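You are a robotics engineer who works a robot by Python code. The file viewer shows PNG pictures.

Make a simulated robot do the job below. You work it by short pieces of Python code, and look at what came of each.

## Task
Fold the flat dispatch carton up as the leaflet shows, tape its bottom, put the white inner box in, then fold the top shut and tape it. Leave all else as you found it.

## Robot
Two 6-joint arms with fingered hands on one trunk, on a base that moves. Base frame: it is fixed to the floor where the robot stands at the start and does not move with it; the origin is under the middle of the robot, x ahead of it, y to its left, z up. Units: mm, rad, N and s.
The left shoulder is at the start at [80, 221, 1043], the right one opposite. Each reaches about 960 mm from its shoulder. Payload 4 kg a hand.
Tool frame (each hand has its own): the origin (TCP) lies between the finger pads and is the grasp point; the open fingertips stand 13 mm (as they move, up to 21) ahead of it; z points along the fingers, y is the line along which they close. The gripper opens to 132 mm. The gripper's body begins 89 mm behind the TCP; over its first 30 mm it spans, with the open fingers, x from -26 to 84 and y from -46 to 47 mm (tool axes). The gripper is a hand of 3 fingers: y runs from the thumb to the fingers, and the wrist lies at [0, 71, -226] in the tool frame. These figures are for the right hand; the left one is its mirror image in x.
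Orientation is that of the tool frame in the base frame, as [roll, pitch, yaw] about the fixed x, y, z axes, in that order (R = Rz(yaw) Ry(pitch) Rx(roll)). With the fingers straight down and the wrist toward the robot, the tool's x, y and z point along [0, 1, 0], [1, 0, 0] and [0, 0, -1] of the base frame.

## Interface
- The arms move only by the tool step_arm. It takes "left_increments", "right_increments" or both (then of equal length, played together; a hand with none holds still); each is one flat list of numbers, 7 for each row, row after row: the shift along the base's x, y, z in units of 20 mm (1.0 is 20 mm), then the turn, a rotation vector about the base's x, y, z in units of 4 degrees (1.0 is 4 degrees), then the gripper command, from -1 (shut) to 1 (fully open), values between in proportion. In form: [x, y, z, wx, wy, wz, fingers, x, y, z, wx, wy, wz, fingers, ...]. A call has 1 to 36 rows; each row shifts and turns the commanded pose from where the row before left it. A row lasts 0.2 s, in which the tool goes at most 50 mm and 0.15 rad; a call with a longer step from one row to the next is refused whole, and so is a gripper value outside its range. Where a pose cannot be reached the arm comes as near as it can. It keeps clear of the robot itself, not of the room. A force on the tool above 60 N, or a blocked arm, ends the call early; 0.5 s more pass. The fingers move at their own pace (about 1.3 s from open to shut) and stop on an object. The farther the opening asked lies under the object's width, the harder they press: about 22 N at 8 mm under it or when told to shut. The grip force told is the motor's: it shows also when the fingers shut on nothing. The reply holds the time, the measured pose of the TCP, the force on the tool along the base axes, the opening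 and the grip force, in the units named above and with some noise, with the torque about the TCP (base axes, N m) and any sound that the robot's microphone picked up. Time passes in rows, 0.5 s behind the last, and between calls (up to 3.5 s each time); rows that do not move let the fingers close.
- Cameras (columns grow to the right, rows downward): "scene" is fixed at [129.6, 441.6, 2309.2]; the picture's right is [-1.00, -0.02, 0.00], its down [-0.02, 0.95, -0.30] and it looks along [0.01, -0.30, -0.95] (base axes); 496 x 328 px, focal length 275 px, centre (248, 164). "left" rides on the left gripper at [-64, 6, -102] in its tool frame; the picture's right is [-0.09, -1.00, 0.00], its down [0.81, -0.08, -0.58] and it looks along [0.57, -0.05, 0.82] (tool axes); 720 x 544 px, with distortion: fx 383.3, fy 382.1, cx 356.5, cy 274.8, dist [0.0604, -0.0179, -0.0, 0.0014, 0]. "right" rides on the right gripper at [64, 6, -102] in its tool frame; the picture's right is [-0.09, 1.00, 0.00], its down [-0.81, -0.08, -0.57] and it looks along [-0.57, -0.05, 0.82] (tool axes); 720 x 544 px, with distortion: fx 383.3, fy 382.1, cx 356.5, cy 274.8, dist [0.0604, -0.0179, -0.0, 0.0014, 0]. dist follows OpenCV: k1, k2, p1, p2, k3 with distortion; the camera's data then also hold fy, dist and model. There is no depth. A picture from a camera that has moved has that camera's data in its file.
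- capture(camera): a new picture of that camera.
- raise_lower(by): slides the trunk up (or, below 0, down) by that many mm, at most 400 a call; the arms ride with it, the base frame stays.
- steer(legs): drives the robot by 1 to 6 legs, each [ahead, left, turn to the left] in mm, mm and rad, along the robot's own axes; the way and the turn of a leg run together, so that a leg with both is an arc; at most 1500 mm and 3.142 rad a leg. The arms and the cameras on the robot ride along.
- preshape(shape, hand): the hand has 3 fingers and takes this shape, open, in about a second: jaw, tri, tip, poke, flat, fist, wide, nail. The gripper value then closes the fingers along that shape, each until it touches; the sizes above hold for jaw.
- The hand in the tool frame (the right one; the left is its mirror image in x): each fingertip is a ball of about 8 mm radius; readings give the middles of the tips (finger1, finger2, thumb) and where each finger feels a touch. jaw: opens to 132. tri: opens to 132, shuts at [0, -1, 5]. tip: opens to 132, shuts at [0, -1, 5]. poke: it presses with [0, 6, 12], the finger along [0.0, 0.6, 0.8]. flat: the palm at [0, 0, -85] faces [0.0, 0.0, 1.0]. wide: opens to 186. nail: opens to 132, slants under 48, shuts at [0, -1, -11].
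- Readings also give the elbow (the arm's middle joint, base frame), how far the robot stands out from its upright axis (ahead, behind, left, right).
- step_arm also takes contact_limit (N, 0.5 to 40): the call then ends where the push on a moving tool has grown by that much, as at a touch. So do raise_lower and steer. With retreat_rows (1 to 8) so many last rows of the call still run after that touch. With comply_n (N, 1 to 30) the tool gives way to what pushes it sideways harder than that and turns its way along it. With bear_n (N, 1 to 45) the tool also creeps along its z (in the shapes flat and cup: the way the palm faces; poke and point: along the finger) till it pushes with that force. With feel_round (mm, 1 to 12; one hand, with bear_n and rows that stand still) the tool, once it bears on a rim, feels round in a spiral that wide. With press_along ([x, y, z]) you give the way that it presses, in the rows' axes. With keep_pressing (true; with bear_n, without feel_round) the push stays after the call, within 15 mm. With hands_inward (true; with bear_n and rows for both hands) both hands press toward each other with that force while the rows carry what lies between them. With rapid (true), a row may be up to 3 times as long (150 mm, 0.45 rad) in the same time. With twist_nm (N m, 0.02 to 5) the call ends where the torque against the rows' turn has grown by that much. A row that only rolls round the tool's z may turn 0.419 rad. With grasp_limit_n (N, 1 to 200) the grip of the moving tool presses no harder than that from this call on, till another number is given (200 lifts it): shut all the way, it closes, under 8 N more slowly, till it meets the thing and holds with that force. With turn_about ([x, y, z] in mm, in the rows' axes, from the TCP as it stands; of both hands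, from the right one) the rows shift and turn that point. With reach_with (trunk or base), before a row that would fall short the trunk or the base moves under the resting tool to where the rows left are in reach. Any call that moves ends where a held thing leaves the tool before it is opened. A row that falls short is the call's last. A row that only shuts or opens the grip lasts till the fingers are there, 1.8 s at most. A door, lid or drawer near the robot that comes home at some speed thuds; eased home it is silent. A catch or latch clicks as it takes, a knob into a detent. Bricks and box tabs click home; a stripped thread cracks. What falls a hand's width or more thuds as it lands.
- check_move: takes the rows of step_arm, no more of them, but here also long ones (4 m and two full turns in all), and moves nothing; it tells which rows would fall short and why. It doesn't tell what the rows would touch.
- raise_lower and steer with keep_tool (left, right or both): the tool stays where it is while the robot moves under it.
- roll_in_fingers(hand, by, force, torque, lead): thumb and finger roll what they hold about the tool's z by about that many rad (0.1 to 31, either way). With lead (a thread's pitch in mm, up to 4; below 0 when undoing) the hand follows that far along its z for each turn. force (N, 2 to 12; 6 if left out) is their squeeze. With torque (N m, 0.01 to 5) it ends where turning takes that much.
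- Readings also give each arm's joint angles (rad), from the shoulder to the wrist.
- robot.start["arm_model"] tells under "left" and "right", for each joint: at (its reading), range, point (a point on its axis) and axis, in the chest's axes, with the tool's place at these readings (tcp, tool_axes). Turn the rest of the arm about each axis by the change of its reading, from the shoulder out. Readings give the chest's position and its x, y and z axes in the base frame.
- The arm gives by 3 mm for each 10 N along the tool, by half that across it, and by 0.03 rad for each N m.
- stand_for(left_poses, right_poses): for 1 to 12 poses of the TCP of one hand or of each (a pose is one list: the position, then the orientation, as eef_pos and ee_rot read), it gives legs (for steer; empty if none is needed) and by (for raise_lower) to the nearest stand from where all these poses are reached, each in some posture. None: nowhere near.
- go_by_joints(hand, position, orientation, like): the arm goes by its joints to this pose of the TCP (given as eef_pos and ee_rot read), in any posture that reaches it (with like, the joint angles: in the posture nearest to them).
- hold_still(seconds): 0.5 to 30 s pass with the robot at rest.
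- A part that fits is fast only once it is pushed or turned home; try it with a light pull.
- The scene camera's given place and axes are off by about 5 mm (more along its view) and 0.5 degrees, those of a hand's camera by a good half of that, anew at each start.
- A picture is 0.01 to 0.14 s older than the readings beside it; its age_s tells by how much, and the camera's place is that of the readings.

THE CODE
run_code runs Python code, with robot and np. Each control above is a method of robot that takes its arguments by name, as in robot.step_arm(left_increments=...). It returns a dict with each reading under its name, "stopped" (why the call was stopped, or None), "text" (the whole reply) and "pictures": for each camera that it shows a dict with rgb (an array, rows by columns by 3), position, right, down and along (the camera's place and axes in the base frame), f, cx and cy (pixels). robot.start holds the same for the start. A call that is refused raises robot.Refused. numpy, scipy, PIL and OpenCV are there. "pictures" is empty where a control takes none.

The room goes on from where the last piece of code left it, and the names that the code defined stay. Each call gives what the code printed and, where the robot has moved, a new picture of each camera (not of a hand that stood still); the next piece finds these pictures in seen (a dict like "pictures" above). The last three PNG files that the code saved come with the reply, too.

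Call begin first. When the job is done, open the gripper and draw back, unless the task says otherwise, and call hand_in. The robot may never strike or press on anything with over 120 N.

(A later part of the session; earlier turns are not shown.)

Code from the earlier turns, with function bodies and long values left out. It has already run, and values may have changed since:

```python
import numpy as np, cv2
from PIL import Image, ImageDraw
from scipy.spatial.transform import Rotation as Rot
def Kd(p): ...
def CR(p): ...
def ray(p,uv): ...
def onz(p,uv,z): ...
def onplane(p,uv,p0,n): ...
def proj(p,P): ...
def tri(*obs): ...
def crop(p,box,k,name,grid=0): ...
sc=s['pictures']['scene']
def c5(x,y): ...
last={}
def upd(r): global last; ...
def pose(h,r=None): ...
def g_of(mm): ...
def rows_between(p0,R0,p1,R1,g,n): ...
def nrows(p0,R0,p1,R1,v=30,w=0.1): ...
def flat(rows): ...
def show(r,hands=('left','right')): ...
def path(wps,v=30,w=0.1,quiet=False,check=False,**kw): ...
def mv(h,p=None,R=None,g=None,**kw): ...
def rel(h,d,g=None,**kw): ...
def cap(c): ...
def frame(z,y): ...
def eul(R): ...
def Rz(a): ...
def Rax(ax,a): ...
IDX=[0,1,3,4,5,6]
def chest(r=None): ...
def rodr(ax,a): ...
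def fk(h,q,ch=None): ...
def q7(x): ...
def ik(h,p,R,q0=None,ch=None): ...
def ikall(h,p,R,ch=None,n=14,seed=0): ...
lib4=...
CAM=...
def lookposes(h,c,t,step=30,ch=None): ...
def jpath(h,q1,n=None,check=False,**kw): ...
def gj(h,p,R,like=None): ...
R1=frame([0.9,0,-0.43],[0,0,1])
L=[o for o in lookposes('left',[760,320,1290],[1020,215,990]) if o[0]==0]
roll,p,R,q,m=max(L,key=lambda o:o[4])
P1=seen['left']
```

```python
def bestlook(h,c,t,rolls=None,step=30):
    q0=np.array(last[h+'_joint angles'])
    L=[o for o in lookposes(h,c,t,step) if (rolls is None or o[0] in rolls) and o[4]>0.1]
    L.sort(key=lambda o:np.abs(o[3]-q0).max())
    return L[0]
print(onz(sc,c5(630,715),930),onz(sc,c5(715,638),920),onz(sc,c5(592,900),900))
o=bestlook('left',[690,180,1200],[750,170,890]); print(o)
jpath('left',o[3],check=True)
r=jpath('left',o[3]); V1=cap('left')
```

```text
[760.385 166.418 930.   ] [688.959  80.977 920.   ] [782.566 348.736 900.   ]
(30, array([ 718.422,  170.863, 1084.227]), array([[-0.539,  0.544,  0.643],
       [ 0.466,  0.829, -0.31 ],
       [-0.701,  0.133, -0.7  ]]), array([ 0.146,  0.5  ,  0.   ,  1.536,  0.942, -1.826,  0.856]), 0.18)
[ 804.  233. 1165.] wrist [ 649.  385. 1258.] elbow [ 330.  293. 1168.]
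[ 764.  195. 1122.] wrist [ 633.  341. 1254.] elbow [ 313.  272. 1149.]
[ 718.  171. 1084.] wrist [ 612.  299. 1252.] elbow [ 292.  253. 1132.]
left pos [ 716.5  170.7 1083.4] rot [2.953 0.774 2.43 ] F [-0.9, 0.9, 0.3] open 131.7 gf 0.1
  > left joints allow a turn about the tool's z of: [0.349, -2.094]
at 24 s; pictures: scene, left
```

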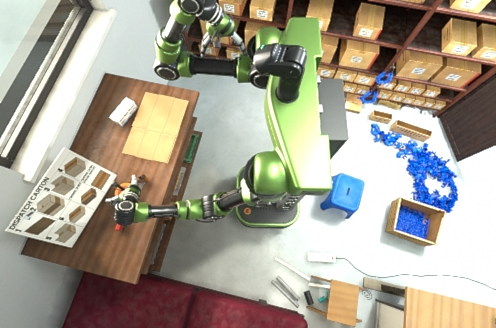

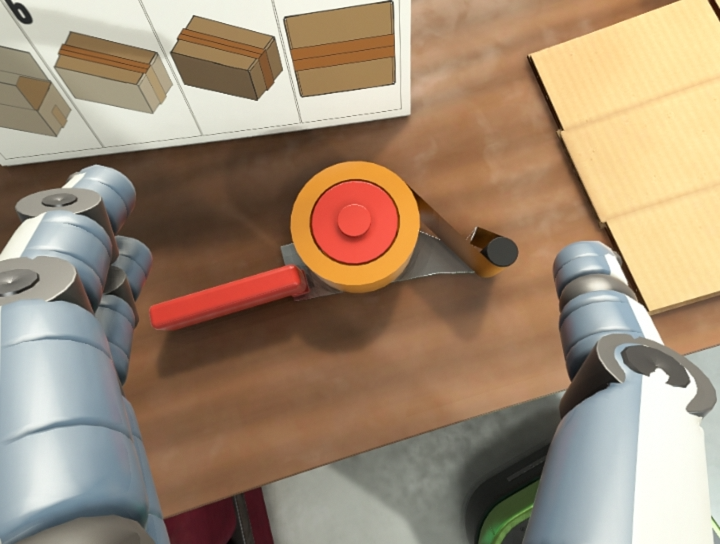

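```python
crop(V1,(400,170,560,310),8,'a.png',20)
o=bestlook('left',[590,130,1060],[720,110,880]); print(o)
jpath('left',o[3],check=True)
```

```text
(60, array([660.31 , 111.482, 965.088]), array([[ 0.187,  0.753,  0.631],
       [ 0.733,  0.32 , -0.6  ],
       [-0.654,  0.574, -0.493]]), array([ 0.098,  0.305,  0.   ,  1.434,  0.74 , -1.762, -0.148]), 0.24)
[ 713.  165. 1069.] wrist [ 604.  295. 1234.] elbow [ 281.  249. 1125.]
[ 710.  157. 1052.] wrist [ 601.  291. 1214.] elbow [ 273.  247. 1120.]
[ 704.  149. 1035.] wrist [ 596.  286. 1194.] elbow [ 264.  244. 1115.]
[ 697.  140. 1018.] wrist [ 591.  282. 1175.] elbow [ 256.  242. 1110.]
[ 687.  131. 1000.] wrist [ 585.  278. 1155.] elbow [ 247.  240. 1105.]
[675. 121. 983.] wrist [ 579.  274. 1136.] elbow [ 238.  238. 1101.]
[660. 111. 965.] wrist [ 571.  269. 1117.] elbow [ 229.  236. 1097.]
at 24 s; pictures: a.png
```

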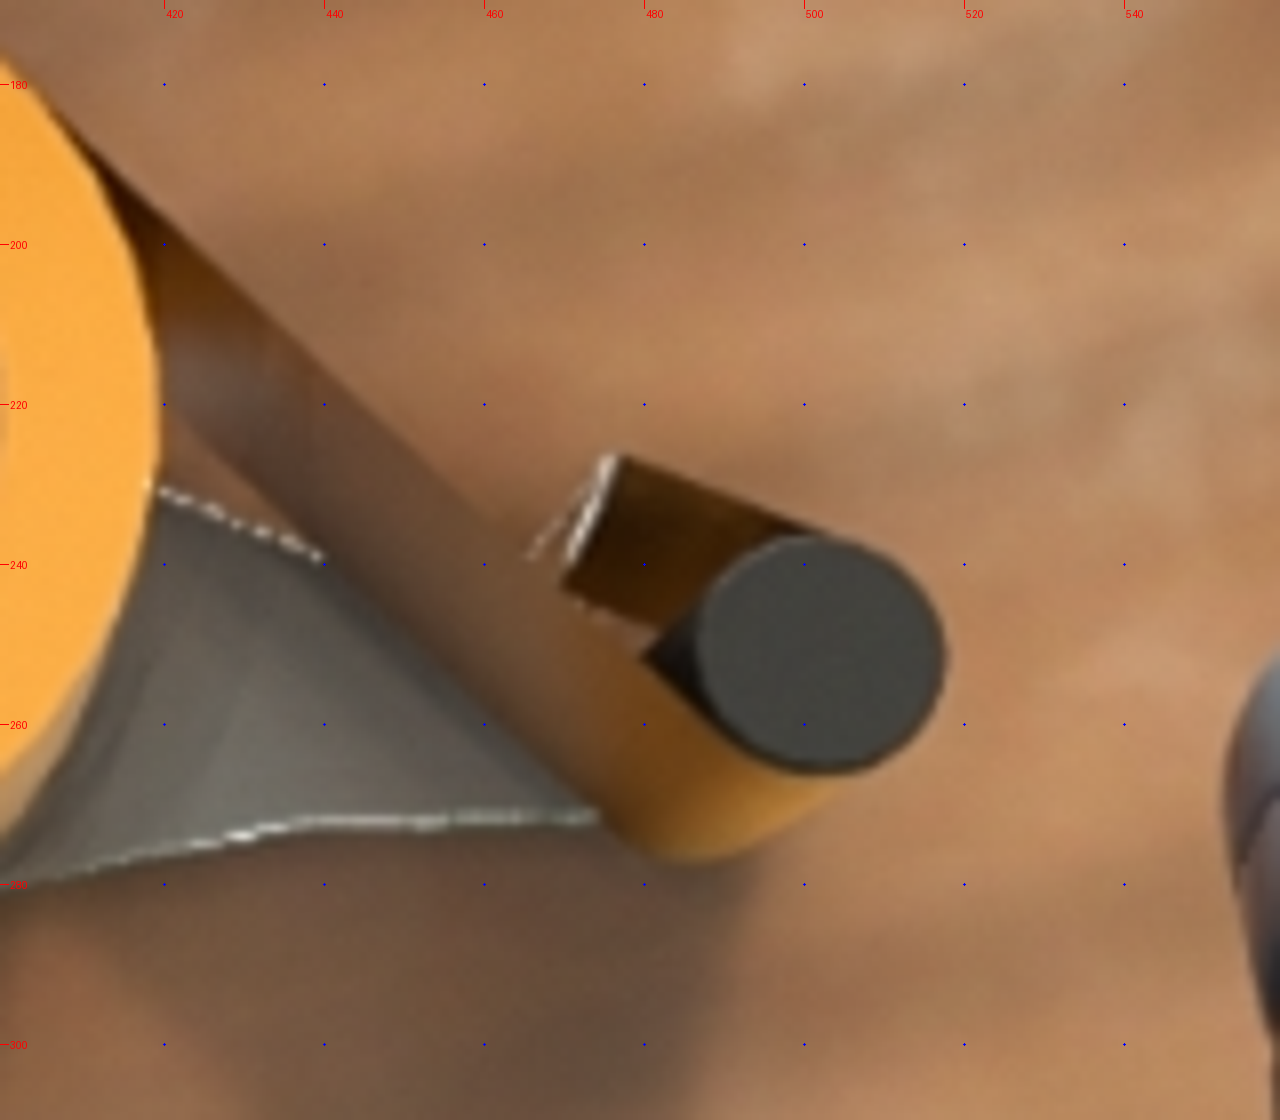

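```python
o=bestlook('left',[720,30,1200],[760,60,890],rolls=[30,60,0]); print(o[0],o[1],o[3])
r=jpath('left',o[3]); V2=cap('left')
o=bestlook('left',[600,130,1150],[730,110,880],rolls=[0,30]); print(o[0],o[1],o[3])
r=jpath('left',o[3]); V3=cap('left')
Image.fromarray(V2['rgb']).save('a.png')
```

```text
30 [ 741.02    35.951 1082.452] [-0.141  0.607  0.     1.413  0.732 -1.708  1.029]
left pos [ 741.3   36.  1084.2] rot [2.887 0.647 2.388] F [-0.4, -0.6, -0.5] open 131.7 gf 0.0
  > left joints allow a turn about the tool's z of: [0.698, -1.92]
0 [ 658.289  119.272 1046.163] [-0.006  0.067  0.     1.878  0.888 -1.216  0.927]
left pos [ 659.6  119.6 1045.6] rot [2.972 1.053 2.786] F [-0.9, -0.3, 1.0] open 131.7 gf 0.0
  > left joints allow a turn about the tool's z of: [6.283, -4.363]
at 29 s; pictures: scene, left, a.png
```

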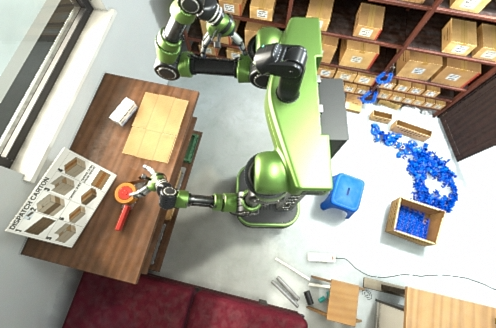

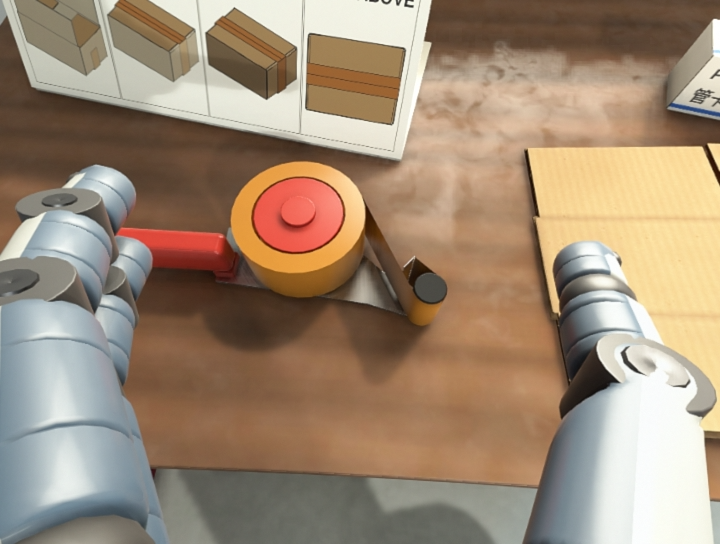

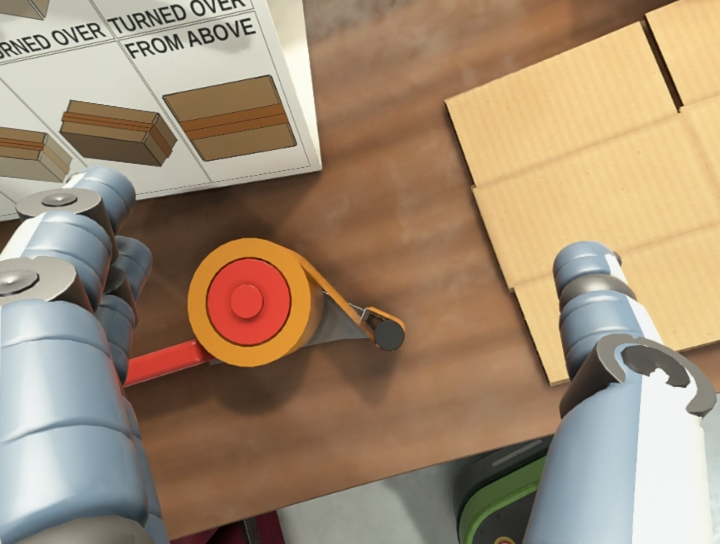

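```python
print('hub',tri((V1,(353.5,220)),(V2,(246.5,301)),(V3,(298,211))))
print('roller top',tri((V1,(502,251)),(V2,(390,335)),(V3,(430.5,288))))
print('carton corner',tri((V1,(531,55)),(V2,(446,100)),(V3,(529,149))))
print('leaflet corner',tri((V1,(410,115)),(V2,(321,170)),(V3,(401,159))))
crop(V2,(300,250,430,380),9,'a.png',20);crop(V3,(340,220,470,350),9,'b.png',20)
```

```text
hub (array([786.977, 147.732, 898.342]), [0.7, 0.3, 0.4])
roller top (array([704.972,  59.117, 896.379]), [1.1, 1.0, 0.4])
carton corner (array([862.599, -91.095, 845.491]), [0.4, 0.7, 0.9])
leaflet corner (array([870.111,  41.189, 847.548]), [0.2, 0.1, 0.3])
at 29 s; pictures: a.png, b.png
```

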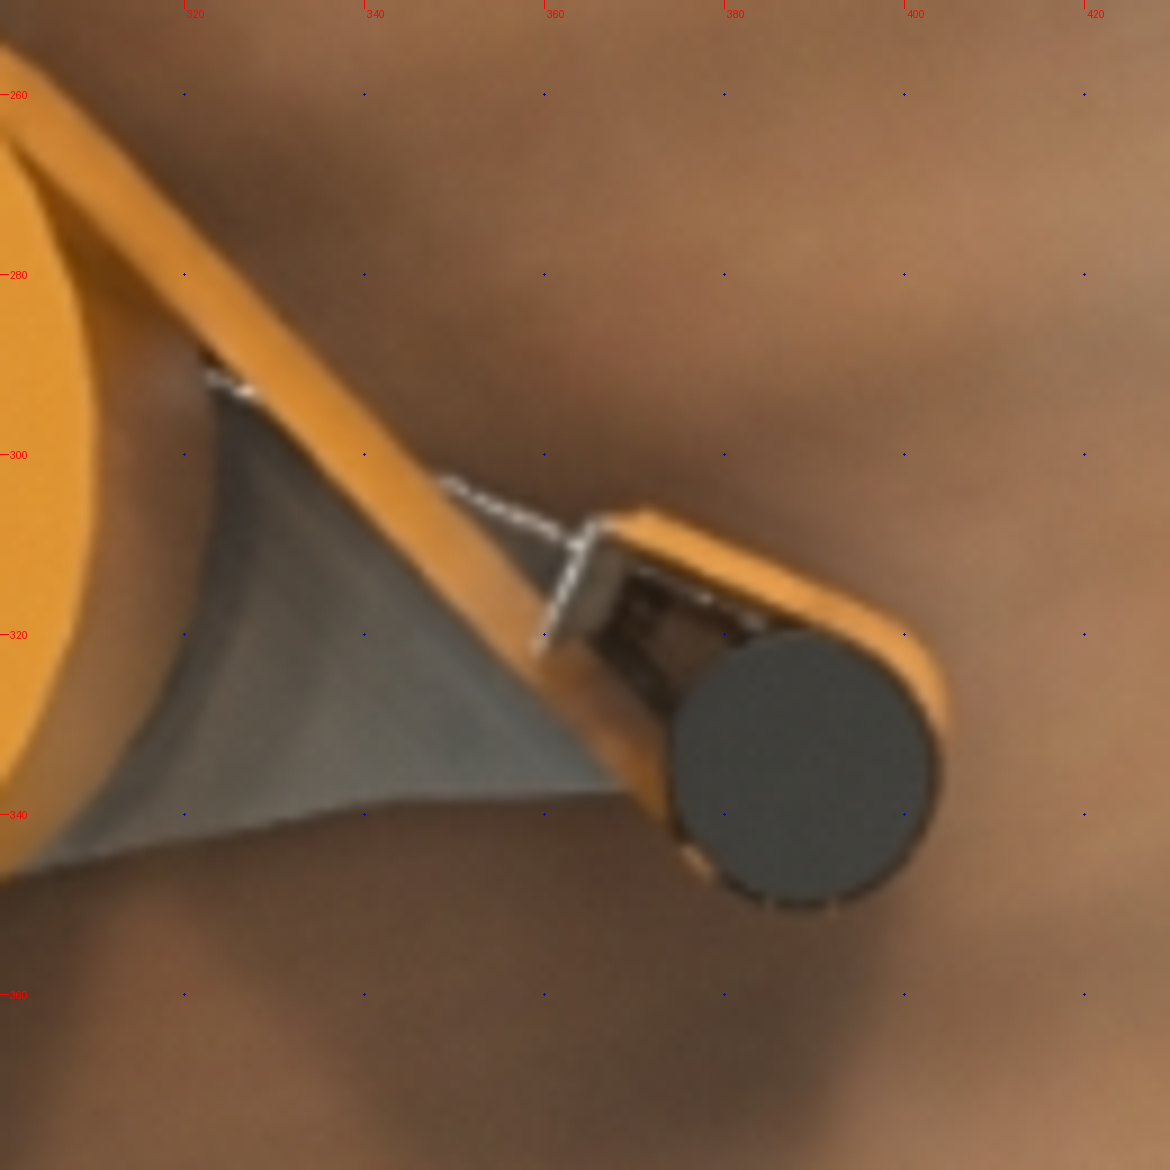

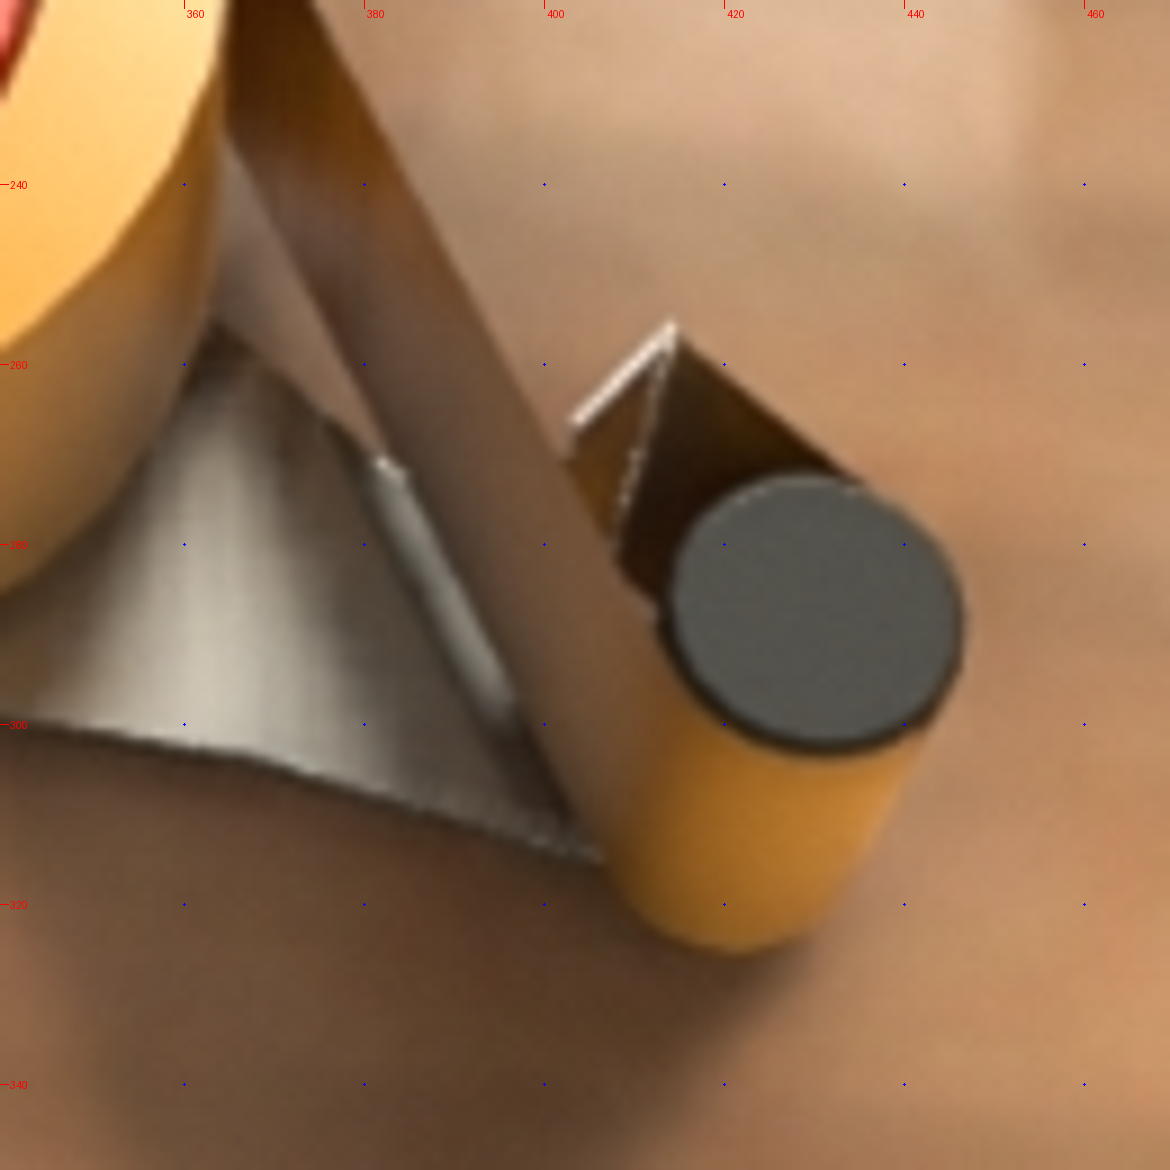

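```python
r=rel('left',[-60,130,80])
print([onz(sc,c5(*q),845) for q in [(727,211),(612,514),(837,566),(910,245)]])
for o in lookposes('right',[620,-260,1280],[700,-250,845]): print(o[0],o[1],o[3],o[4])
```

```text
left pos [ 598.1  251.4 1124.1] rot [2.972 1.053 2.785] F [-0.1, 0.2, -1.3] open 131.7 gf 0.0
  > left joints allow a turn about the tool's z of: [1.047, -1.745]
[array([ 779.087, -476.755,  845.   ]), array([856.071, -81.051, 845.   ]), array([594.021, -24.603, 845.   ]), array([ 551.091, -434.396,  845.   ])]
0 [ 646.465 -257.128 1163.017] [ 0.265  0.341  0.     2.035  0.89  -1.762  1.391] 0.24
0 [ 646.465 -257.128 1163.017] [ 0.265  0.341  0.     2.035 -2.251  1.762 -1.751] 0.24
30 [ 645.914 -259.584 1162.859] [ 0.108  0.271  0.     2.138 -2.67   1.477 -1.31 ] 0.19
30 [ 645.914 -259.584 1162.859] [ 0.107  0.272  0.     2.138  0.472 -1.477  1.832] 0.43
60 [ 644.226 -261.426 1162.507] [-0.066  0.315  0.     2.089 -0.063 -1.376  2.356] 0.48
90 [ 641.856 -262.159 1162.054] [-0.168  0.447  0.     1.908  2.619  1.477 -0.297] 0.24
120 [ 639.438 -261.588 1161.622] [-0.182  0.618  0.     1.646  2.332  1.687  0.116] 0.32
150 [ 637.619 -259.865 1161.327] [-0.132  0.789  0.     1.36   2.222  1.942  0.493] 0.07
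150 [ 637.619 -259.865 1161.327] [-0.132  0.789  0.     1.359 -0.919 -1.941 -2.648] 0.07
at 31 s; pictures: scene, left
```

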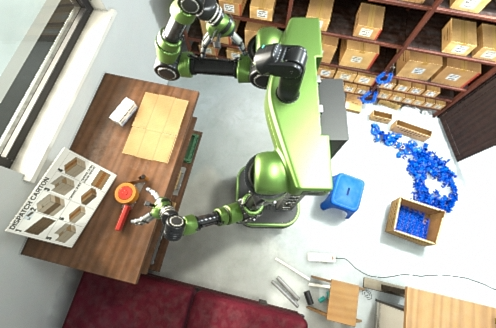

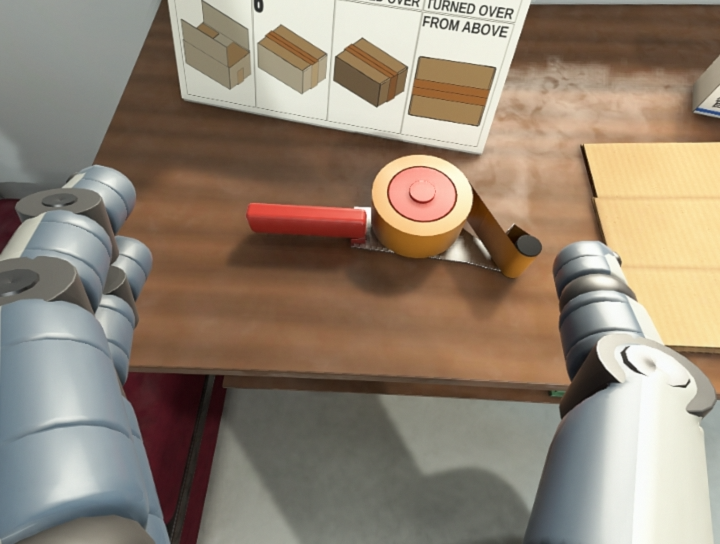

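```python
V4=seen['left']
L=[o for o in lookposes('right',[600,-260,1280],[700,-250,845]) if o[0]==0 and o[3][5]<0]
o=L[0]; jpath('right',o[3],check=True,n=10)
r=gj('right',o[1],o[2],like=o[3])
W1=cap('right')
```

```text
[ 171. -272. 1537.] wrist [ 340. -251. 1701.] elbow [ 447. -264. 1374.]
[ 149. -305. 1612.] wrist [ 373. -260. 1672.] elbow [ 437. -269. 1334.]
[ 183. -336. 1697.] wrist [ 402. -270. 1638.] elbow [ 421. -273. 1295.]
[ 273. -360. 1760.] wrist [ 428. -281. 1600.] elbow [ 402. -276. 1257.]
[ 401. -373. 1775.] wrist [ 448. -291. 1559.] elbow [ 379. -278. 1222.]
[ 538. -371. 1728.] wrist [ 464. -301. 1515.] elbow [ 352. -277. 1190.]
[ 650. -354. 1619.] wrist [ 474. -310. 1468.] elbow [ 322. -276. 1161.]
[ 709. -325. 1470.] wrist [ 478. -319. 1419.] elbow [ 289. -272. 1135.]
[ 702. -289. 1308.] wrist [ 476. -326. 1369.] elbow [ 254. -267. 1113.]
[ 632. -257. 1164.] wrist [ 469. -331. 1318.] elbow [ 217. -259. 1095.]
Traceback (most recent call last):
  File "code16", line 5, in <module>
    r=gj('right',o[1],o[2],like=o[3])
Refused: it found no way there; nothing moved
at 31 s; pictures: scene
```

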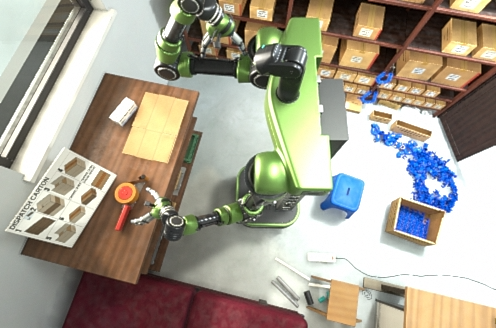

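```python
r=jpath('right',o[3],v=40,w=0.13); print(r['right_joint angles'],o[3])
W1=cap('right')
```

```text
STOPPED: stopped in row 2 (right hand): the arm was blocked (arm near the robot's body); the commanded pose is now the measured one
right pos [ 236.2 -243.6 1498.9] rot [-3.14   0.     1.572] F [1.5, -1.1, 0.0] open 131.9 gf 0.0
  > right hand out of reach, approached as far as the arm can: row 1 (row 1: the arm would meet the robot's body; short by 16.0 mm and 0.087 rad)
  > right joints allow a turn about the tool's z of: [1.396, -1.222]
  > stops so far: 1
  > stopped in row 2 (right hand): the arm was blocked (arm near the robot's body); the commanded pose is now the measured one
[0.101, 1.396, 0.0, 2.311, 0.068, 1.88, -0.058] [ 0.279  0.286  0.     2.1    0.903 -1.742  1.365]
at 32 s; pictures: scene
```

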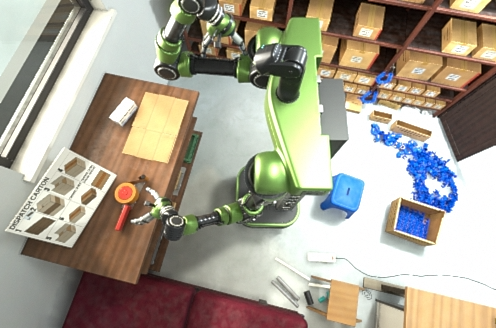

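```python
qv=np.array([0.1,1.2,0,1.9,0.068,1.8,-0.058])
jpath('right',qv,check=True)
r=jpath('right',qv); print(r['right_joint angles'])
if not r['stopped']:
    jpath('right',o[3],check=True,n=8)
    r=jpath('right',o[3],v=40,w=0.13); print(r['right_joint angles'],o[3])
    W1=cap('right')
```

```text
[ 246. -244. 1521.] wrist [ 365. -249. 1725.] elbow [ 451. -258. 1392.]
[ 267. -247. 1540.] wrist [ 429. -256. 1711.] elbow [ 447. -257. 1368.]
[ 296. -250. 1554.] wrist [ 493. -262. 1684.] elbow [ 441. -257. 1344.]
right pos [ 295.6 -250.4 1554. ] rot [-2.457 -0.056  1.548] F [-0.1, 0.0, -0.6] open 131.9 gf 0.1
  > right joints allow a turn about the tool's z of: [1.396, -1.222]
  > stops so far: 1
[0.099, 1.204, 0.0, 1.911, 0.068, 1.787, -0.056]
[ 270. -295. 1627.] wrist [ 505. -272. 1639.] elbow [ 428. -263. 1304.]
[ 314. -342. 1700.] wrist [ 515. -283. 1592.] elbow [ 408. -268. 1265.]
[ 416. -380. 1738.] wrist [ 520. -294. 1544.] elbow [ 385. -272. 1228.]
[ 546. -396. 1712.] wrist [ 520. -304. 1496.] elbow [ 357. -273. 1194.]
[ 664. -384. 1618.] wrist [ 514. -314. 1449.] elbow [ 326. -273. 1164.]
[ 728. -348. 1472.] wrist [ 504. -321. 1403.] elbow [ 292. -271. 1137.]
[ 717. -299. 1308.] wrist [ 488. -327. 1360.] elbow [ 256. -266. 1114.]
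[ 632. -257. 1164.] wrist [ 469. -332. 1318.] elbow [ 217. -260. 1095.]
right pos [ 633.6 -257.1 1164.1] rot [ 3.069 -0.842  0.122] F [0.5, -0.7, -0.2] open 131.9 gf 0.0
  > right joints allow a turn about the tool's z of: [1.571, -0.349]
  > stops so far: 1
[0.279, 0.283, 0.0, 2.11, 0.906, -1.744, 1.361] [ 0.279  0.286  0.     2.1    0.903 -1.742  1.365]
at 46 s; pictures: scene, right
```

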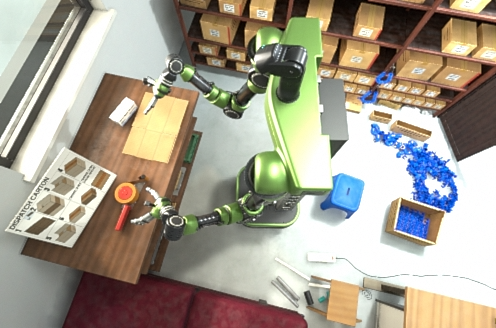

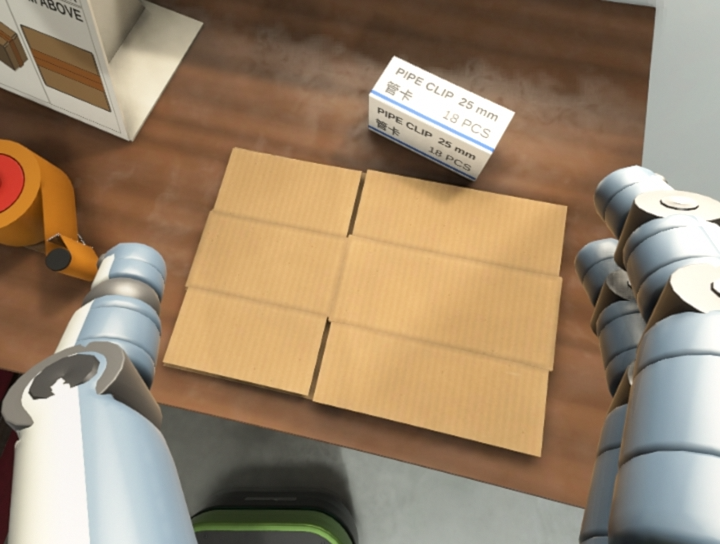

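```python
o=bestlook('right',[450,-330,1120],[700,-270,845],rolls=[0]); print(o[0],o[1],o[3])
r=jpath('right',o[3]); W2=cap('right')
crop(W1,(150,40,590,470),3,'a.png',50)
```

```text
Traceback (most recent call last):
  File "code19", line 2, in <module>
    o=bestlook('right',[450,-330,1120],[700,-270,845],rolls=[0]); print(o[0],o[1],o[3])
  File "code11", line 6, in bestlook
    return L[0]
           ~^^^
IndexError: list index out of range
at 46 s; pictures: none, as the robot has not moved
```

```python
o=bestlook('right',[560,-400,1130],[730,-290,845],rolls=[0,30,330]); print(o[0],o[1],o[3])
r=jpath('right',o[3]); W2=cap('right')
crop(W1,(150,40,590,470),3,'a.png',50)
```

```text
30 [ 622.475 -362.286 1034.773] [ 0.641  0.16   0.     1.594 -1.724  1.617 -2.544]
right pos [ 621.1 -361.7 1036.5] rot [-2.655 -1.121 -0.271] F [-0.5, 0.6, 0.1] open 131.9 gf 0.0
  > right joints allow a turn about the tool's z of: [2.094, -0.698]
  > stops so far: 1
at 63 s; pictures: scene, right, a.png
```

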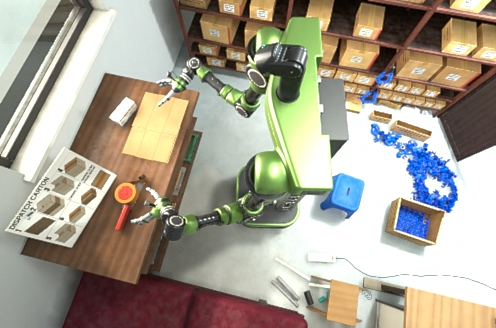

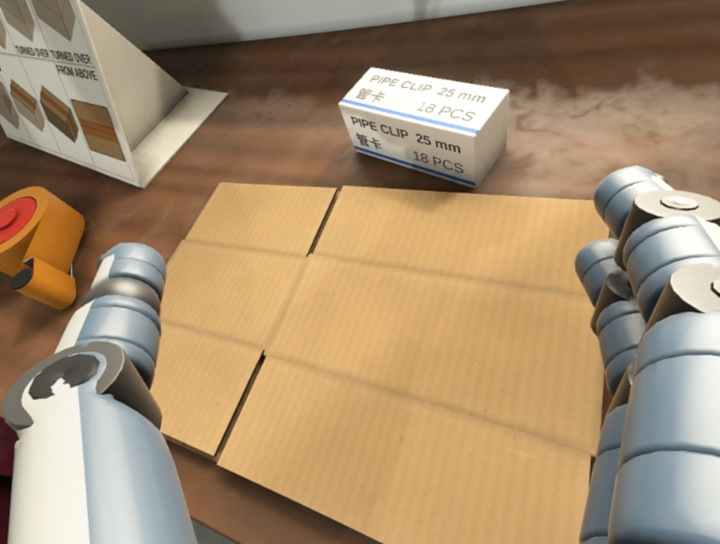

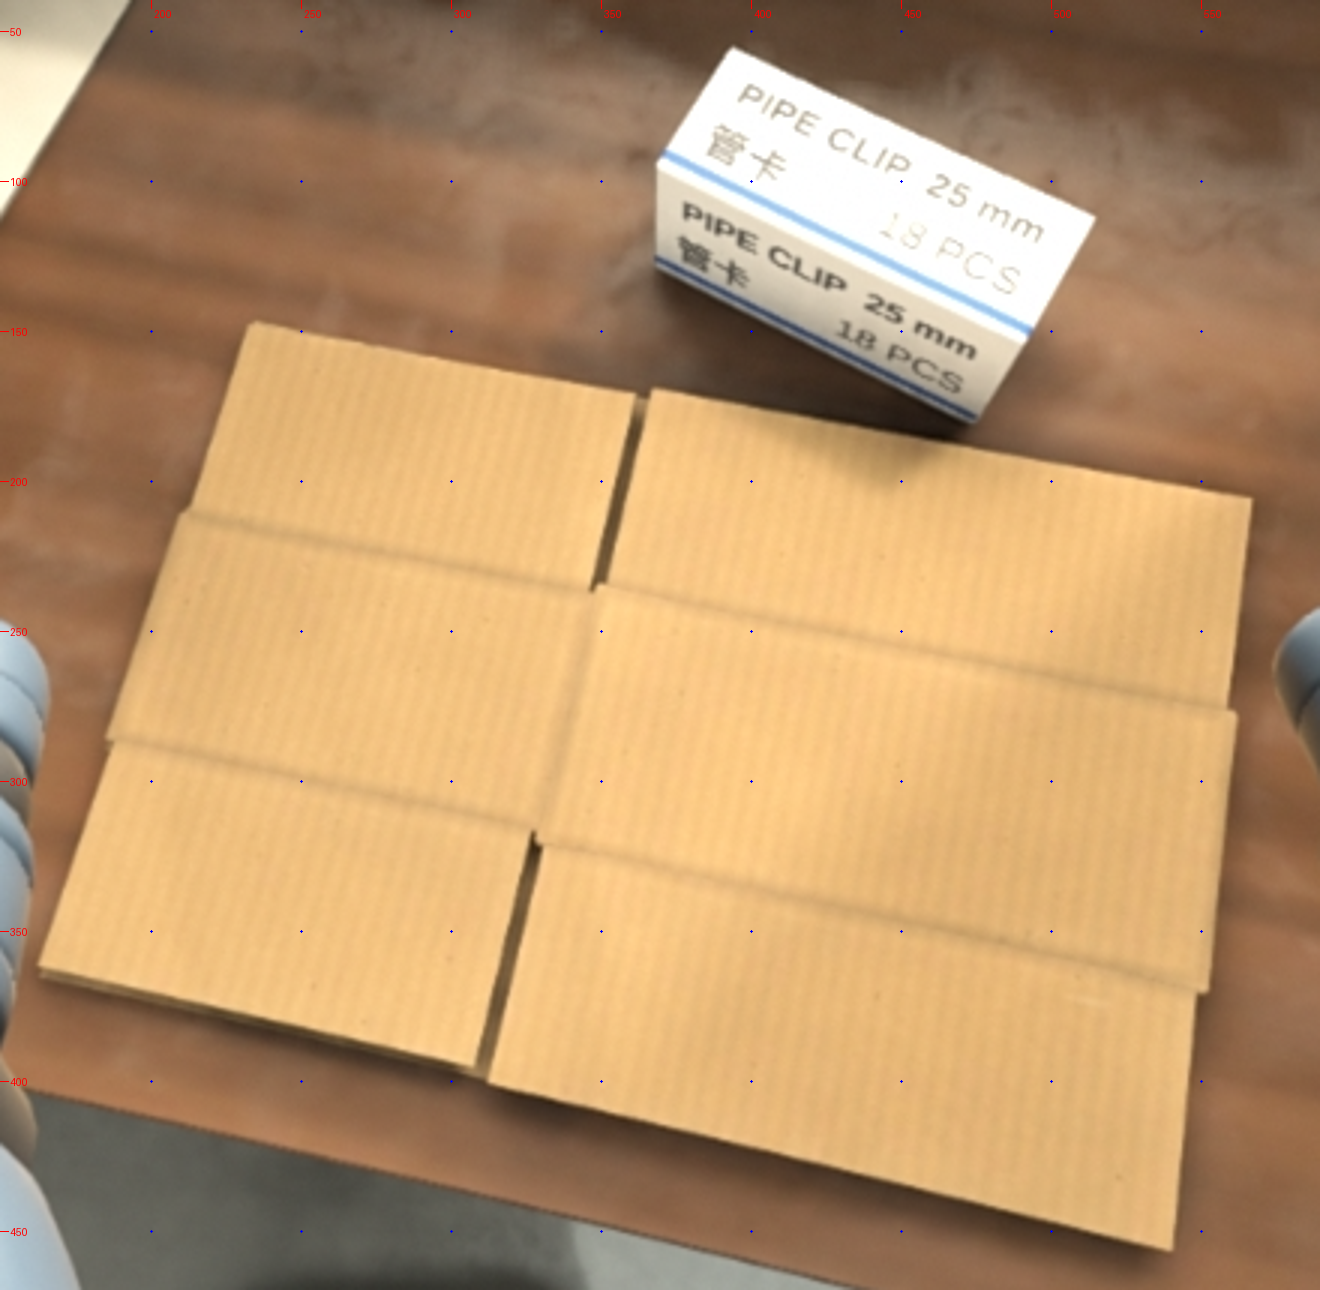

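```python
def c3(x,y): return (150+x/3-.5,40+y/3-.5)
T={}
for n,a,b in [('farL',c3(253,322),(220,183)),('farS1',c3(636,393),(336,187.5)),('farS2',c3(654,388),(342,186)),('slotfar',c3(597,585),(310,254)),('slotnear',c3(537,843),(265,354)),('nearS2',c3(488,1081),(218,462)),('nearS1',c3(475,1067),(214,455)),('nearR_crease',c3(1208,992),(598,458)),
  ('wb1',c3(733,46),(372,68)),('wb2',c3(1096,217),(510,90)),('wb3',c3(1026,341),(476,136)),('wb4',c3(657,162),(338,104)),('wb3b',c3(975,423),(474,188)),('wb4b',c3(656,267),(355,150))]:
    T[n]=tri((W1,a),(W2,b)); print(n,T[n])
for z in (848,852):
  Q={n:onz(W1,c3(*a),z) for n,a in dict(farL=(253,322),farR=(1252,498),nearR=(1172,1249),nearL=(40,966),bL1=(181,513),bL2=(107,739),bR1=(1236,712),bR2=(1208,992)).items()}
  print(Q)
  print([np.linalg.norm(Q[a]-Q[b]) for a,b in [('farL','farR'),('nearL','nearR'),('farL','nearL'),('farR','nearR'),('bL1','bL2'),('bR1','bR2'),('bL1','bR1')]])
print(onz(W1,(160,404),840),onz(W1,(583,508),840),onz(W1,(657,8),840),onz(W1,(643,165),840))
print(onz(V4,(130,369),840),onz(V4,(560,388),840),onz(V4,(160,5),840),onz(V4,(97,160),840))
print('leaflet foot',onz(W1,(132,139),842),onz(W1,(203,23),842))
```

```text
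farL (array([865.476, -92.418, 844.664]), [2.2, 2.2])
farS1 (array([ 830.854, -253.288,  850.505]), [1.1, 1.1])
farS2 (array([ 832.317, -260.248,  850.858]), [1.6, 1.6])
slotfar (array([ 750.105, -238.355,  847.015]), [0.8, 0.8])
slotnear (array([ 648.173, -217.134,  847.024]), [0.5, 0.5])
nearS2 (array([ 563.417, -201.828,  847.918]), [0.5, 0.5])
nearS1 (array([ 567.906, -197.036,  848.467]), [0.7, 0.7])
nearR_crease (array([ 596.108, -456.886,  845.368]), [1.4, 1.4])
wb1 (array([ 951.202, -290.386,  896.356]), [1.0, 1.0])
wb2 (array([ 874.497, -422.218,  896.914]), [0.6, 0.6])
wb3 (array([ 825.447, -394.41 ,  896.174]), [0.5, 0.5])
wb4 (array([ 899.43 , -261.028,  898.159]), [1.3, 1.3])
wb3b (array([ 822.076, -391.591,  838.617]), [1.4, 1.4])
wb4b (array([ 895.469, -261.712,  839.822]), [0.6, 0.6])
{'farL': array([865.59 , -94.596, 848.   ]), 'farR': array([ 784.907, -493.418,  848.   ]), 'nearR': array([ 513.689, -434.381,  848.   ]), 'nearL': array([603.802, -37.595, 848.   ]), 'bL1': array([780.785, -71.935, 848.   ]), 'bL2': array([688.244, -52.225, 848.   ]), 'bR1': array([ 699.217, -478.136,  848.   ]), 'bR2': array([ 597.365, -456.472,  848.   ])}
[np.float64(406.9013202681096), np.float64(406.890059489194), np.float64(267.921622633875), np.float64(277.56888789785626), np.float64(94.61697254488404), np.float64(104.12998565356459), np.float64(414.3091775542549)]
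{'farL': array([863.127, -96.116, 852.   ]), 'farR': array([ 783.194, -491.231,  852.   ]), 'nearR': array([ 514.497, -432.743,  852.   ]), 'nearL': array([603.772, -39.644, 852.   ]), 'bL1': array([779.111, -73.665, 852.   ]), 'bL2': array([687.43 , -54.138, 852.   ]), 'bR1': array([ 698.301, -476.091,  852.   ]), 'bR2': array([ 597.396, -454.629,  852.   ])}
[np.float64(403.11970948494866), np.float64(403.1085533601123), np.float64(265.43164472835565), np.float64(274.9892513932293), np.float64(93.73763265134419), np.float64(103.16223485752775), np.float64(410.4587205137878)]
[559.166 -36.413 840.   ] [ 466.175 -473.06   840.   ] [1063.218 -638.915  840.   ] [ 839.07  -590.594  840.   ]
[661.646 469.853 840.   ] [574.184  56.079 840.   ] [1264.983  467.544  840.   ] [944.744 533.227 840.   ]
leaflet foot [879.309  36.466 842.   ] [1053.741  -38.265  842.   ]
at 63 s; pictures: none, as the robot has not moved
```

```python
TH=-11.7
RT=Rz(TH); U=RT[:,0]; V=RT[:,1]; Z=np.array([0,0,1.])
def B(u,v=None,z=None):
    if v is None: return RT@np.array(u,float)
    return RT@np.array([u,v,z],float)
def Tb(p): return RT.T@np.array(p,float)
def FT(z,y): return frame(B(z),B(y))
r=path({'right':[(pose('right')[0]+[0,0,100],)],'left':[(pose('left')[0]+[0,0,40],)]})
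print(B(130,-80,0))
r=upd(robot.steer(legs=[[0,0,float(np.radians(TH))+0.004],[130,-80,0]])); show(r); print(r['robot x, y, heading'],r['stands out'],r['chest position'])
```

```text
right pos [ 620.7 -364.  1133.9] rot [-2.652 -1.121 -0.274] F [-0.6, 0.2, -0.6] open 131.9 gf 0.1
left pos [ 597.7  248.6 1163.8] rot [2.972 1.053 2.786] F [0.3, 0.2, -1.3] open 131.7 gf 0.1
  > left joints allow a turn about the tool's z of: [0.524, -1.745]
  > right joints allow a turn about the tool's z of: [1.92, -0.873]
  > stops so far: 1
[ 111.076 -104.7      0.   ]
left pos [ 746.1   26.7 1165.9] rot [2.969 1.056 2.588] F [0.3, 0.1, 0.5] open 131.7 gf 0.0
right pos [ 650.  -578.3 1134.1] rot [-2.648 -1.121 -0.472] F [-0.7, 0.0, -0.3] open 131.9 gf 0.2
  > stops so far: 1
[112.7, -98.6, -0.196] [653.0, 290.0, 411.0, 549.0] [113.7, -101.5, 1443.4]
at 68 s; pictures: scene, right, left
```

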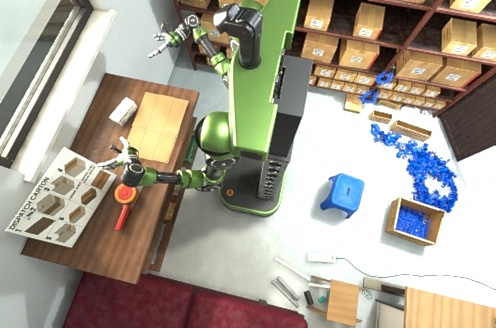

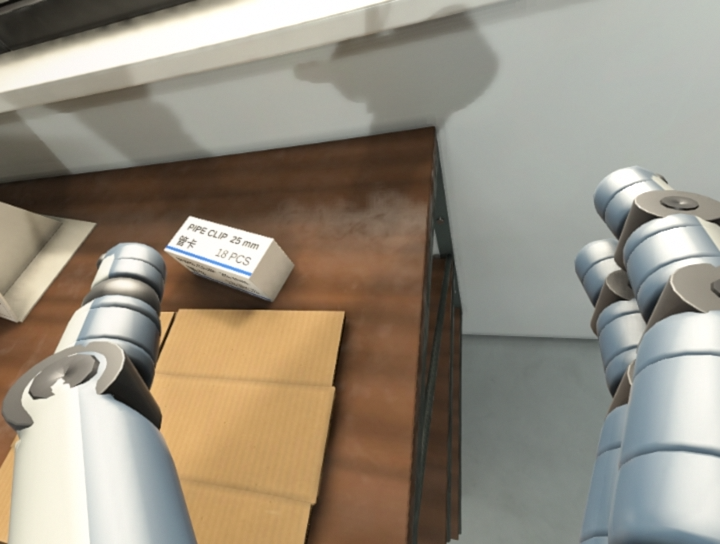

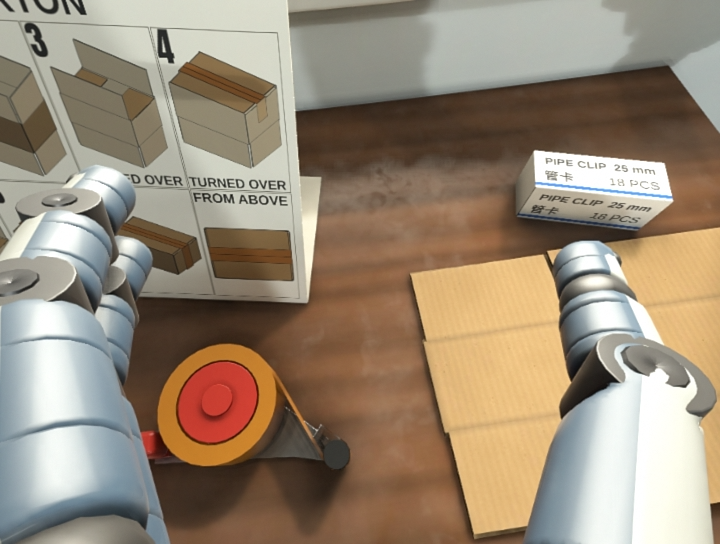

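```python
V5=seen['left']; W3=seen['right']
print('carton farL',Tb(onz(V5,(411,273),846)),Tb(T['farL'][0]),'farR',Tb(onz(W3,(344,312),846)),Tb(Q['farR']),'nearL',Tb(onz(V5,(475,537),846)))
print('roller',Tb(onz(V5,(337,454),896.4)),Tb([705,59.1,896]),'hub',Tb(onz(V5,(217,400),898.3)),Tb([787,147.7,898]))
for o in lookposes('right',B(470,-470,900),B(600,-200,845)):
    print(o[0],Tb(o[1]),'tips',Tb(o[1]+o[2][:,1]*80),Tb(o[1]-o[2][:,1]*80),o[3],o[4])
```

```text
carton farL [864.224  90.847 846.   ] [866.235  85.01  844.664] farR [ 866.029 -315.359  846.   ] [ 866.537 -322.203  852.   ] nearL [593.78   91.718 846.   ]
roller [677.321 204.716 896.4  ] [678.367 200.837 896.   ] hub [739.277 308.649 898.3  ] [740.697 304.225 898.   ]
90 [ 525.55  -365.85   878.539] tips [ 523.15  -385.326  800.983] [ 527.95  -346.374  956.095] [ 1.041 -0.191  0.     1.157 -1.167  1.948 -2.296] 0.06
120 [ 524.852 -366.006  876.121] tips [ 486.406 -366.619  805.967] [ 563.298 -365.394  946.274] [ 1.041 -0.36   0.     1.529 -1.291  1.519 -1.774] 0.49
150 [ 523.162 -365.563  874.302] tips [ 458.481 -348.165  830.556] [ 587.842 -382.961  918.049] [ 0.945 -0.411  0.     1.78   1.503 -1.181  1.99 ] 0.74
150 [ 523.162 -365.563  874.302] tips [ 458.481 -348.165  830.556] [ 587.842 -382.961  918.049] [ 0.945 -0.411  0.     1.78  -1.639  1.181 -1.152] 0.74
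180 [ 520.932 -364.638  873.571] tips [ 446.859 -334.909  868.161] [ 595.006 -394.368  878.981] [ 0.82  -0.332  0.     1.874 -2.141  1.151 -0.404] 0.69
210 [ 518.761 -363.48   874.123] tips [ 454.652 -330.402  908.706] [ 582.869 -396.559  839.54 ] [ 0.733 -0.166  0.     1.79  -2.477  1.41   0.16 ] 0.39
210 [ 518.761 -363.48   874.123] tips [ 454.652 -330.402  908.706] [ 582.869 -396.559  839.54 ] [ 0.733 -0.166  0.     1.79   0.665 -1.41  -2.981] 0.02
240 [ 517.229 -362.399  875.81 ] tips [ 479.774 -335.853  941.327] [ 554.684 -388.946  810.294] [ 0.692  0.019  0.     1.548  0.525 -1.705 -2.626] 0.3
240 [ 517.229 -362.399  875.81 ] tips [ 479.774 -335.853  941.327] [ 554.684 -388.946  810.294] [ 0.692  0.019  0.     1.548 -2.617  1.705  0.515] 0.25
270 [ 516.748 -361.685  878.181] tips [ 515.493 -349.8    957.283] [ 518.003 -373.569  799.078] [ 0.685  0.196  0.     1.182  0.48  -1.927 -2.37 ] 0.08
270 [ 516.748 -361.685  878.181] tips [ 515.493 -349.8    957.283] [ 518.003 -373.569  799.078] [ 0.685  0.196  0.     1.183 -2.662  1.928  0.771] 0.08
at 68 s; pictures: none, as the robot has not moved
```

```python
L=[o for o in lookposes('right',B(460,-500,925),B(600,-200,845)) if o[0]==180]
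o=L[0]; print(Tb(o[1]),o[3])
jpath('right',o[3],check=True,n=6)
r=jpath('right',o[3]); W4=cap('right')
print(proj(W4,[B(594,91,845),B(592,-316,845),B(865,-316,845)]))
```

```text
[ 508.957 -395.524  892.11 ] [ 0.901 -0.302  0.     1.931 -2.191  1.265 -0.403]
[ 609. -588. 1070.] wrist [ 409. -654. 1178.] elbow [ 201. -399. 1077.]
[ 563. -585. 1012.] wrist [ 380. -644. 1148.] elbow [ 179. -376. 1071.]
[ 518. -570.  965.] wrist [ 351. -631. 1122.] elbow [ 159. -351. 1068.]
[ 476. -546.  931.] wrist [ 323. -614. 1097.] elbow [ 141. -324. 1067.]
[ 443. -518.  907.] wrist [ 295. -594. 1076.] elbow [ 125. -295. 1069.]
[ 418. -491.  892.] wrist [ 270. -572. 1057.] elbow [ 112. -266. 1074.]
right pos [ 418.6 -490.8  892.2] rot [-3.058  0.718 -2.088] F [-0.3, -0.1, 0.2] open 131.9 gf 0.1
  > right joints allow a turn about the tool's z of: [0.873, -1.396]
  > stops so far: 1
[[441.131 312.376]
 [290.158 229.534]
 [ 29.394 273.167]]
at 74 s; pictures: scene, right
```

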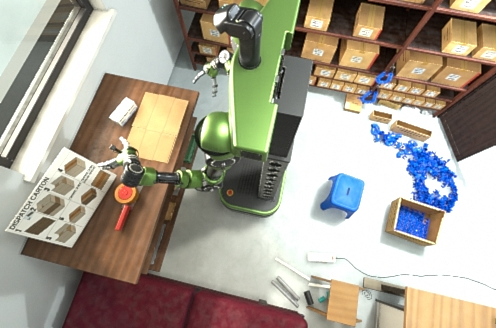

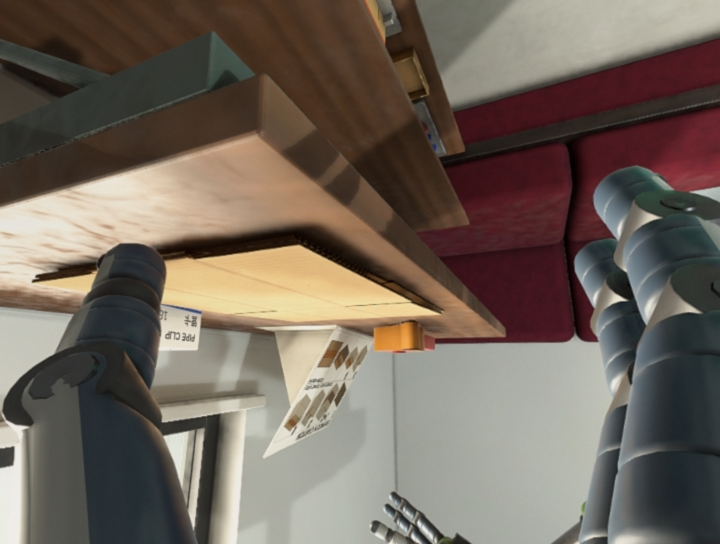

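```python
im=Image.fromarray(W4['rgb']).crop((150,210,460,330)).rotate(180).resize((1550,600),Image.BICUBIC)
a=(255*(np.array(im)/255.)**0.55).astype('uint8'); Image.fromarray(a).save('a.png')
print(tri((W4,(299,244)),(W1,c3(1172,1249))))
print(Tb(onz(W4,(262,135),840)))
```

```text
(array([ 512.766, -429.04 ,  855.004]), [3.4, 3.4])
[ 549.685 -395.877  840.   ]
at 74 s; pictures: a.png
```

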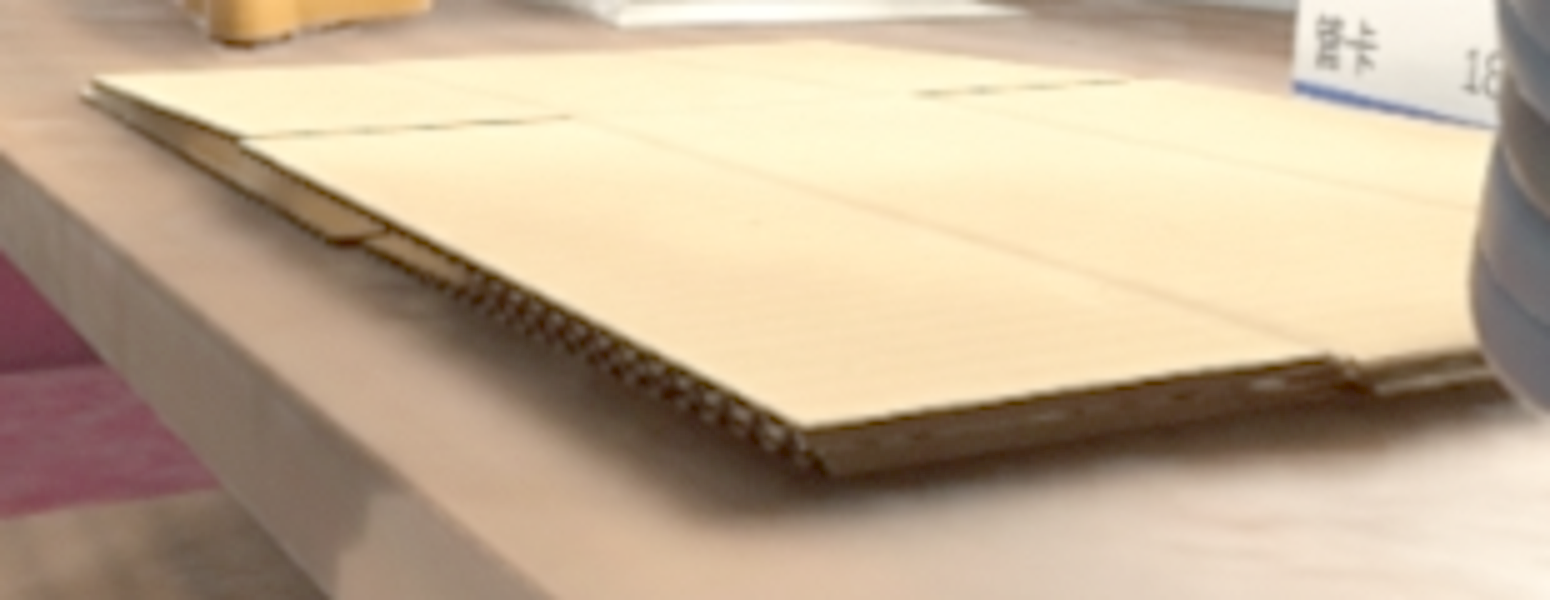

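```python
def chz(dz):
    c,R=chest(); return (c+[0,0,dz],R)
def pr(h,p,R,dzs=(0,140),n=8):
    for dz in dzs:
        print('   dz',dz,[(np.round(q[IDX],2).tolist(),m) for q,m in ikall(h,B(p),R,chz(dz),n=n)])
k=np.sqrt(.5)
for name,h,ps,z,y in [('R fingers top','right',[(730,-335,858),(730,-160,1015),(730,-60,980)],(0,k,-k),(0,k,k)),('R thumb top','right',[(730,-335,858),(730,-160,1015),(730,-60,980)],(0,k,-k),(0,-k,-k)),
   ('L fingers top','left',[(730,100,858)],(0,-k,-k),(0,-k,k)),('L thumb top','left',[(730,100,858)],(0,-k,-k),(0,k,-k))]:
    print(name)
    for p in ps: print(' ',p); pr(h,p,FT(z,y))
print(last['left_joint angles'],last['right_joint angles'])
```

```text
R fingers top
  (730, -335, 858)
   dz 0 [([0.29, 0.46, 1.05, 0.08, -1.54, -1.85], 0.47)]
   dz 140 []
  (730, -160, 1015)
   dz 0 [([-0.04, 0.43, 1.56, 0.1, -1.98, -1.48], 0.02)]
   dz 140 [([-0.04, 0.39, 1.22, 0.09, -1.6, -1.52], 0.41)]
  (730, -60, 980)
   dz 0 [([-0.23, 0.45, 1.43, 0.09, -1.85, -1.31], 0.15)]
   dz 140 [([-0.23, 0.45, 1.01, 0.09, -1.44, -1.34], 0.56)]
R thumb top
  (730, -335, 858)
   dz 0 []
   dz 140 []
  (730, -160, 1015)
   dz 0 [([0.15, 0.4, 1.32, 1.5, -1.72, 1.7], 0.29), ([0.15, 0.4, 1.32, -1.64, 1.72, -1.44], 0.29)]
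   dz 140 [([0.15, 0.5, 0.73, 1.44, -1.67, 1.22], 0.33), ([0.15, 0.5, 0.73, -1.7, 1.67, -1.92], 0.33)]
  (730, -60, 980)
   dz 0 [([-0.04, 0.39, 1.23, 1.48, -1.52, 1.62], 0.48), ([-0.04, 0.38, 1.23, -1.66, 1.52, -1.52], 0.48)]
   dz 140 [([-0.04, 0.61, 0.41, 1.52, -1.48, 1.03], 0.37), ([-0.04, 0.61, 0.41, -1.62, 1.48, -2.11], 0.37)]
L fingers top
  (730, 100, 858)
   dz 0 [([0.11, 0.42, 1.12, 0.09, -1.55, -1.7], 0.46)]
   dz 140 []
L thumb top
  (730, 100, 858)
   dz 0 []
   dz 140 []
[0.367, 0.126, 0.0, 2.196, 1.079, -1.693, 1.056] [0.906, -0.307, 0.0, 1.941, -2.187, 1.271, -0.401]
at 74 s; pictures: none, as the robot has not moved
```

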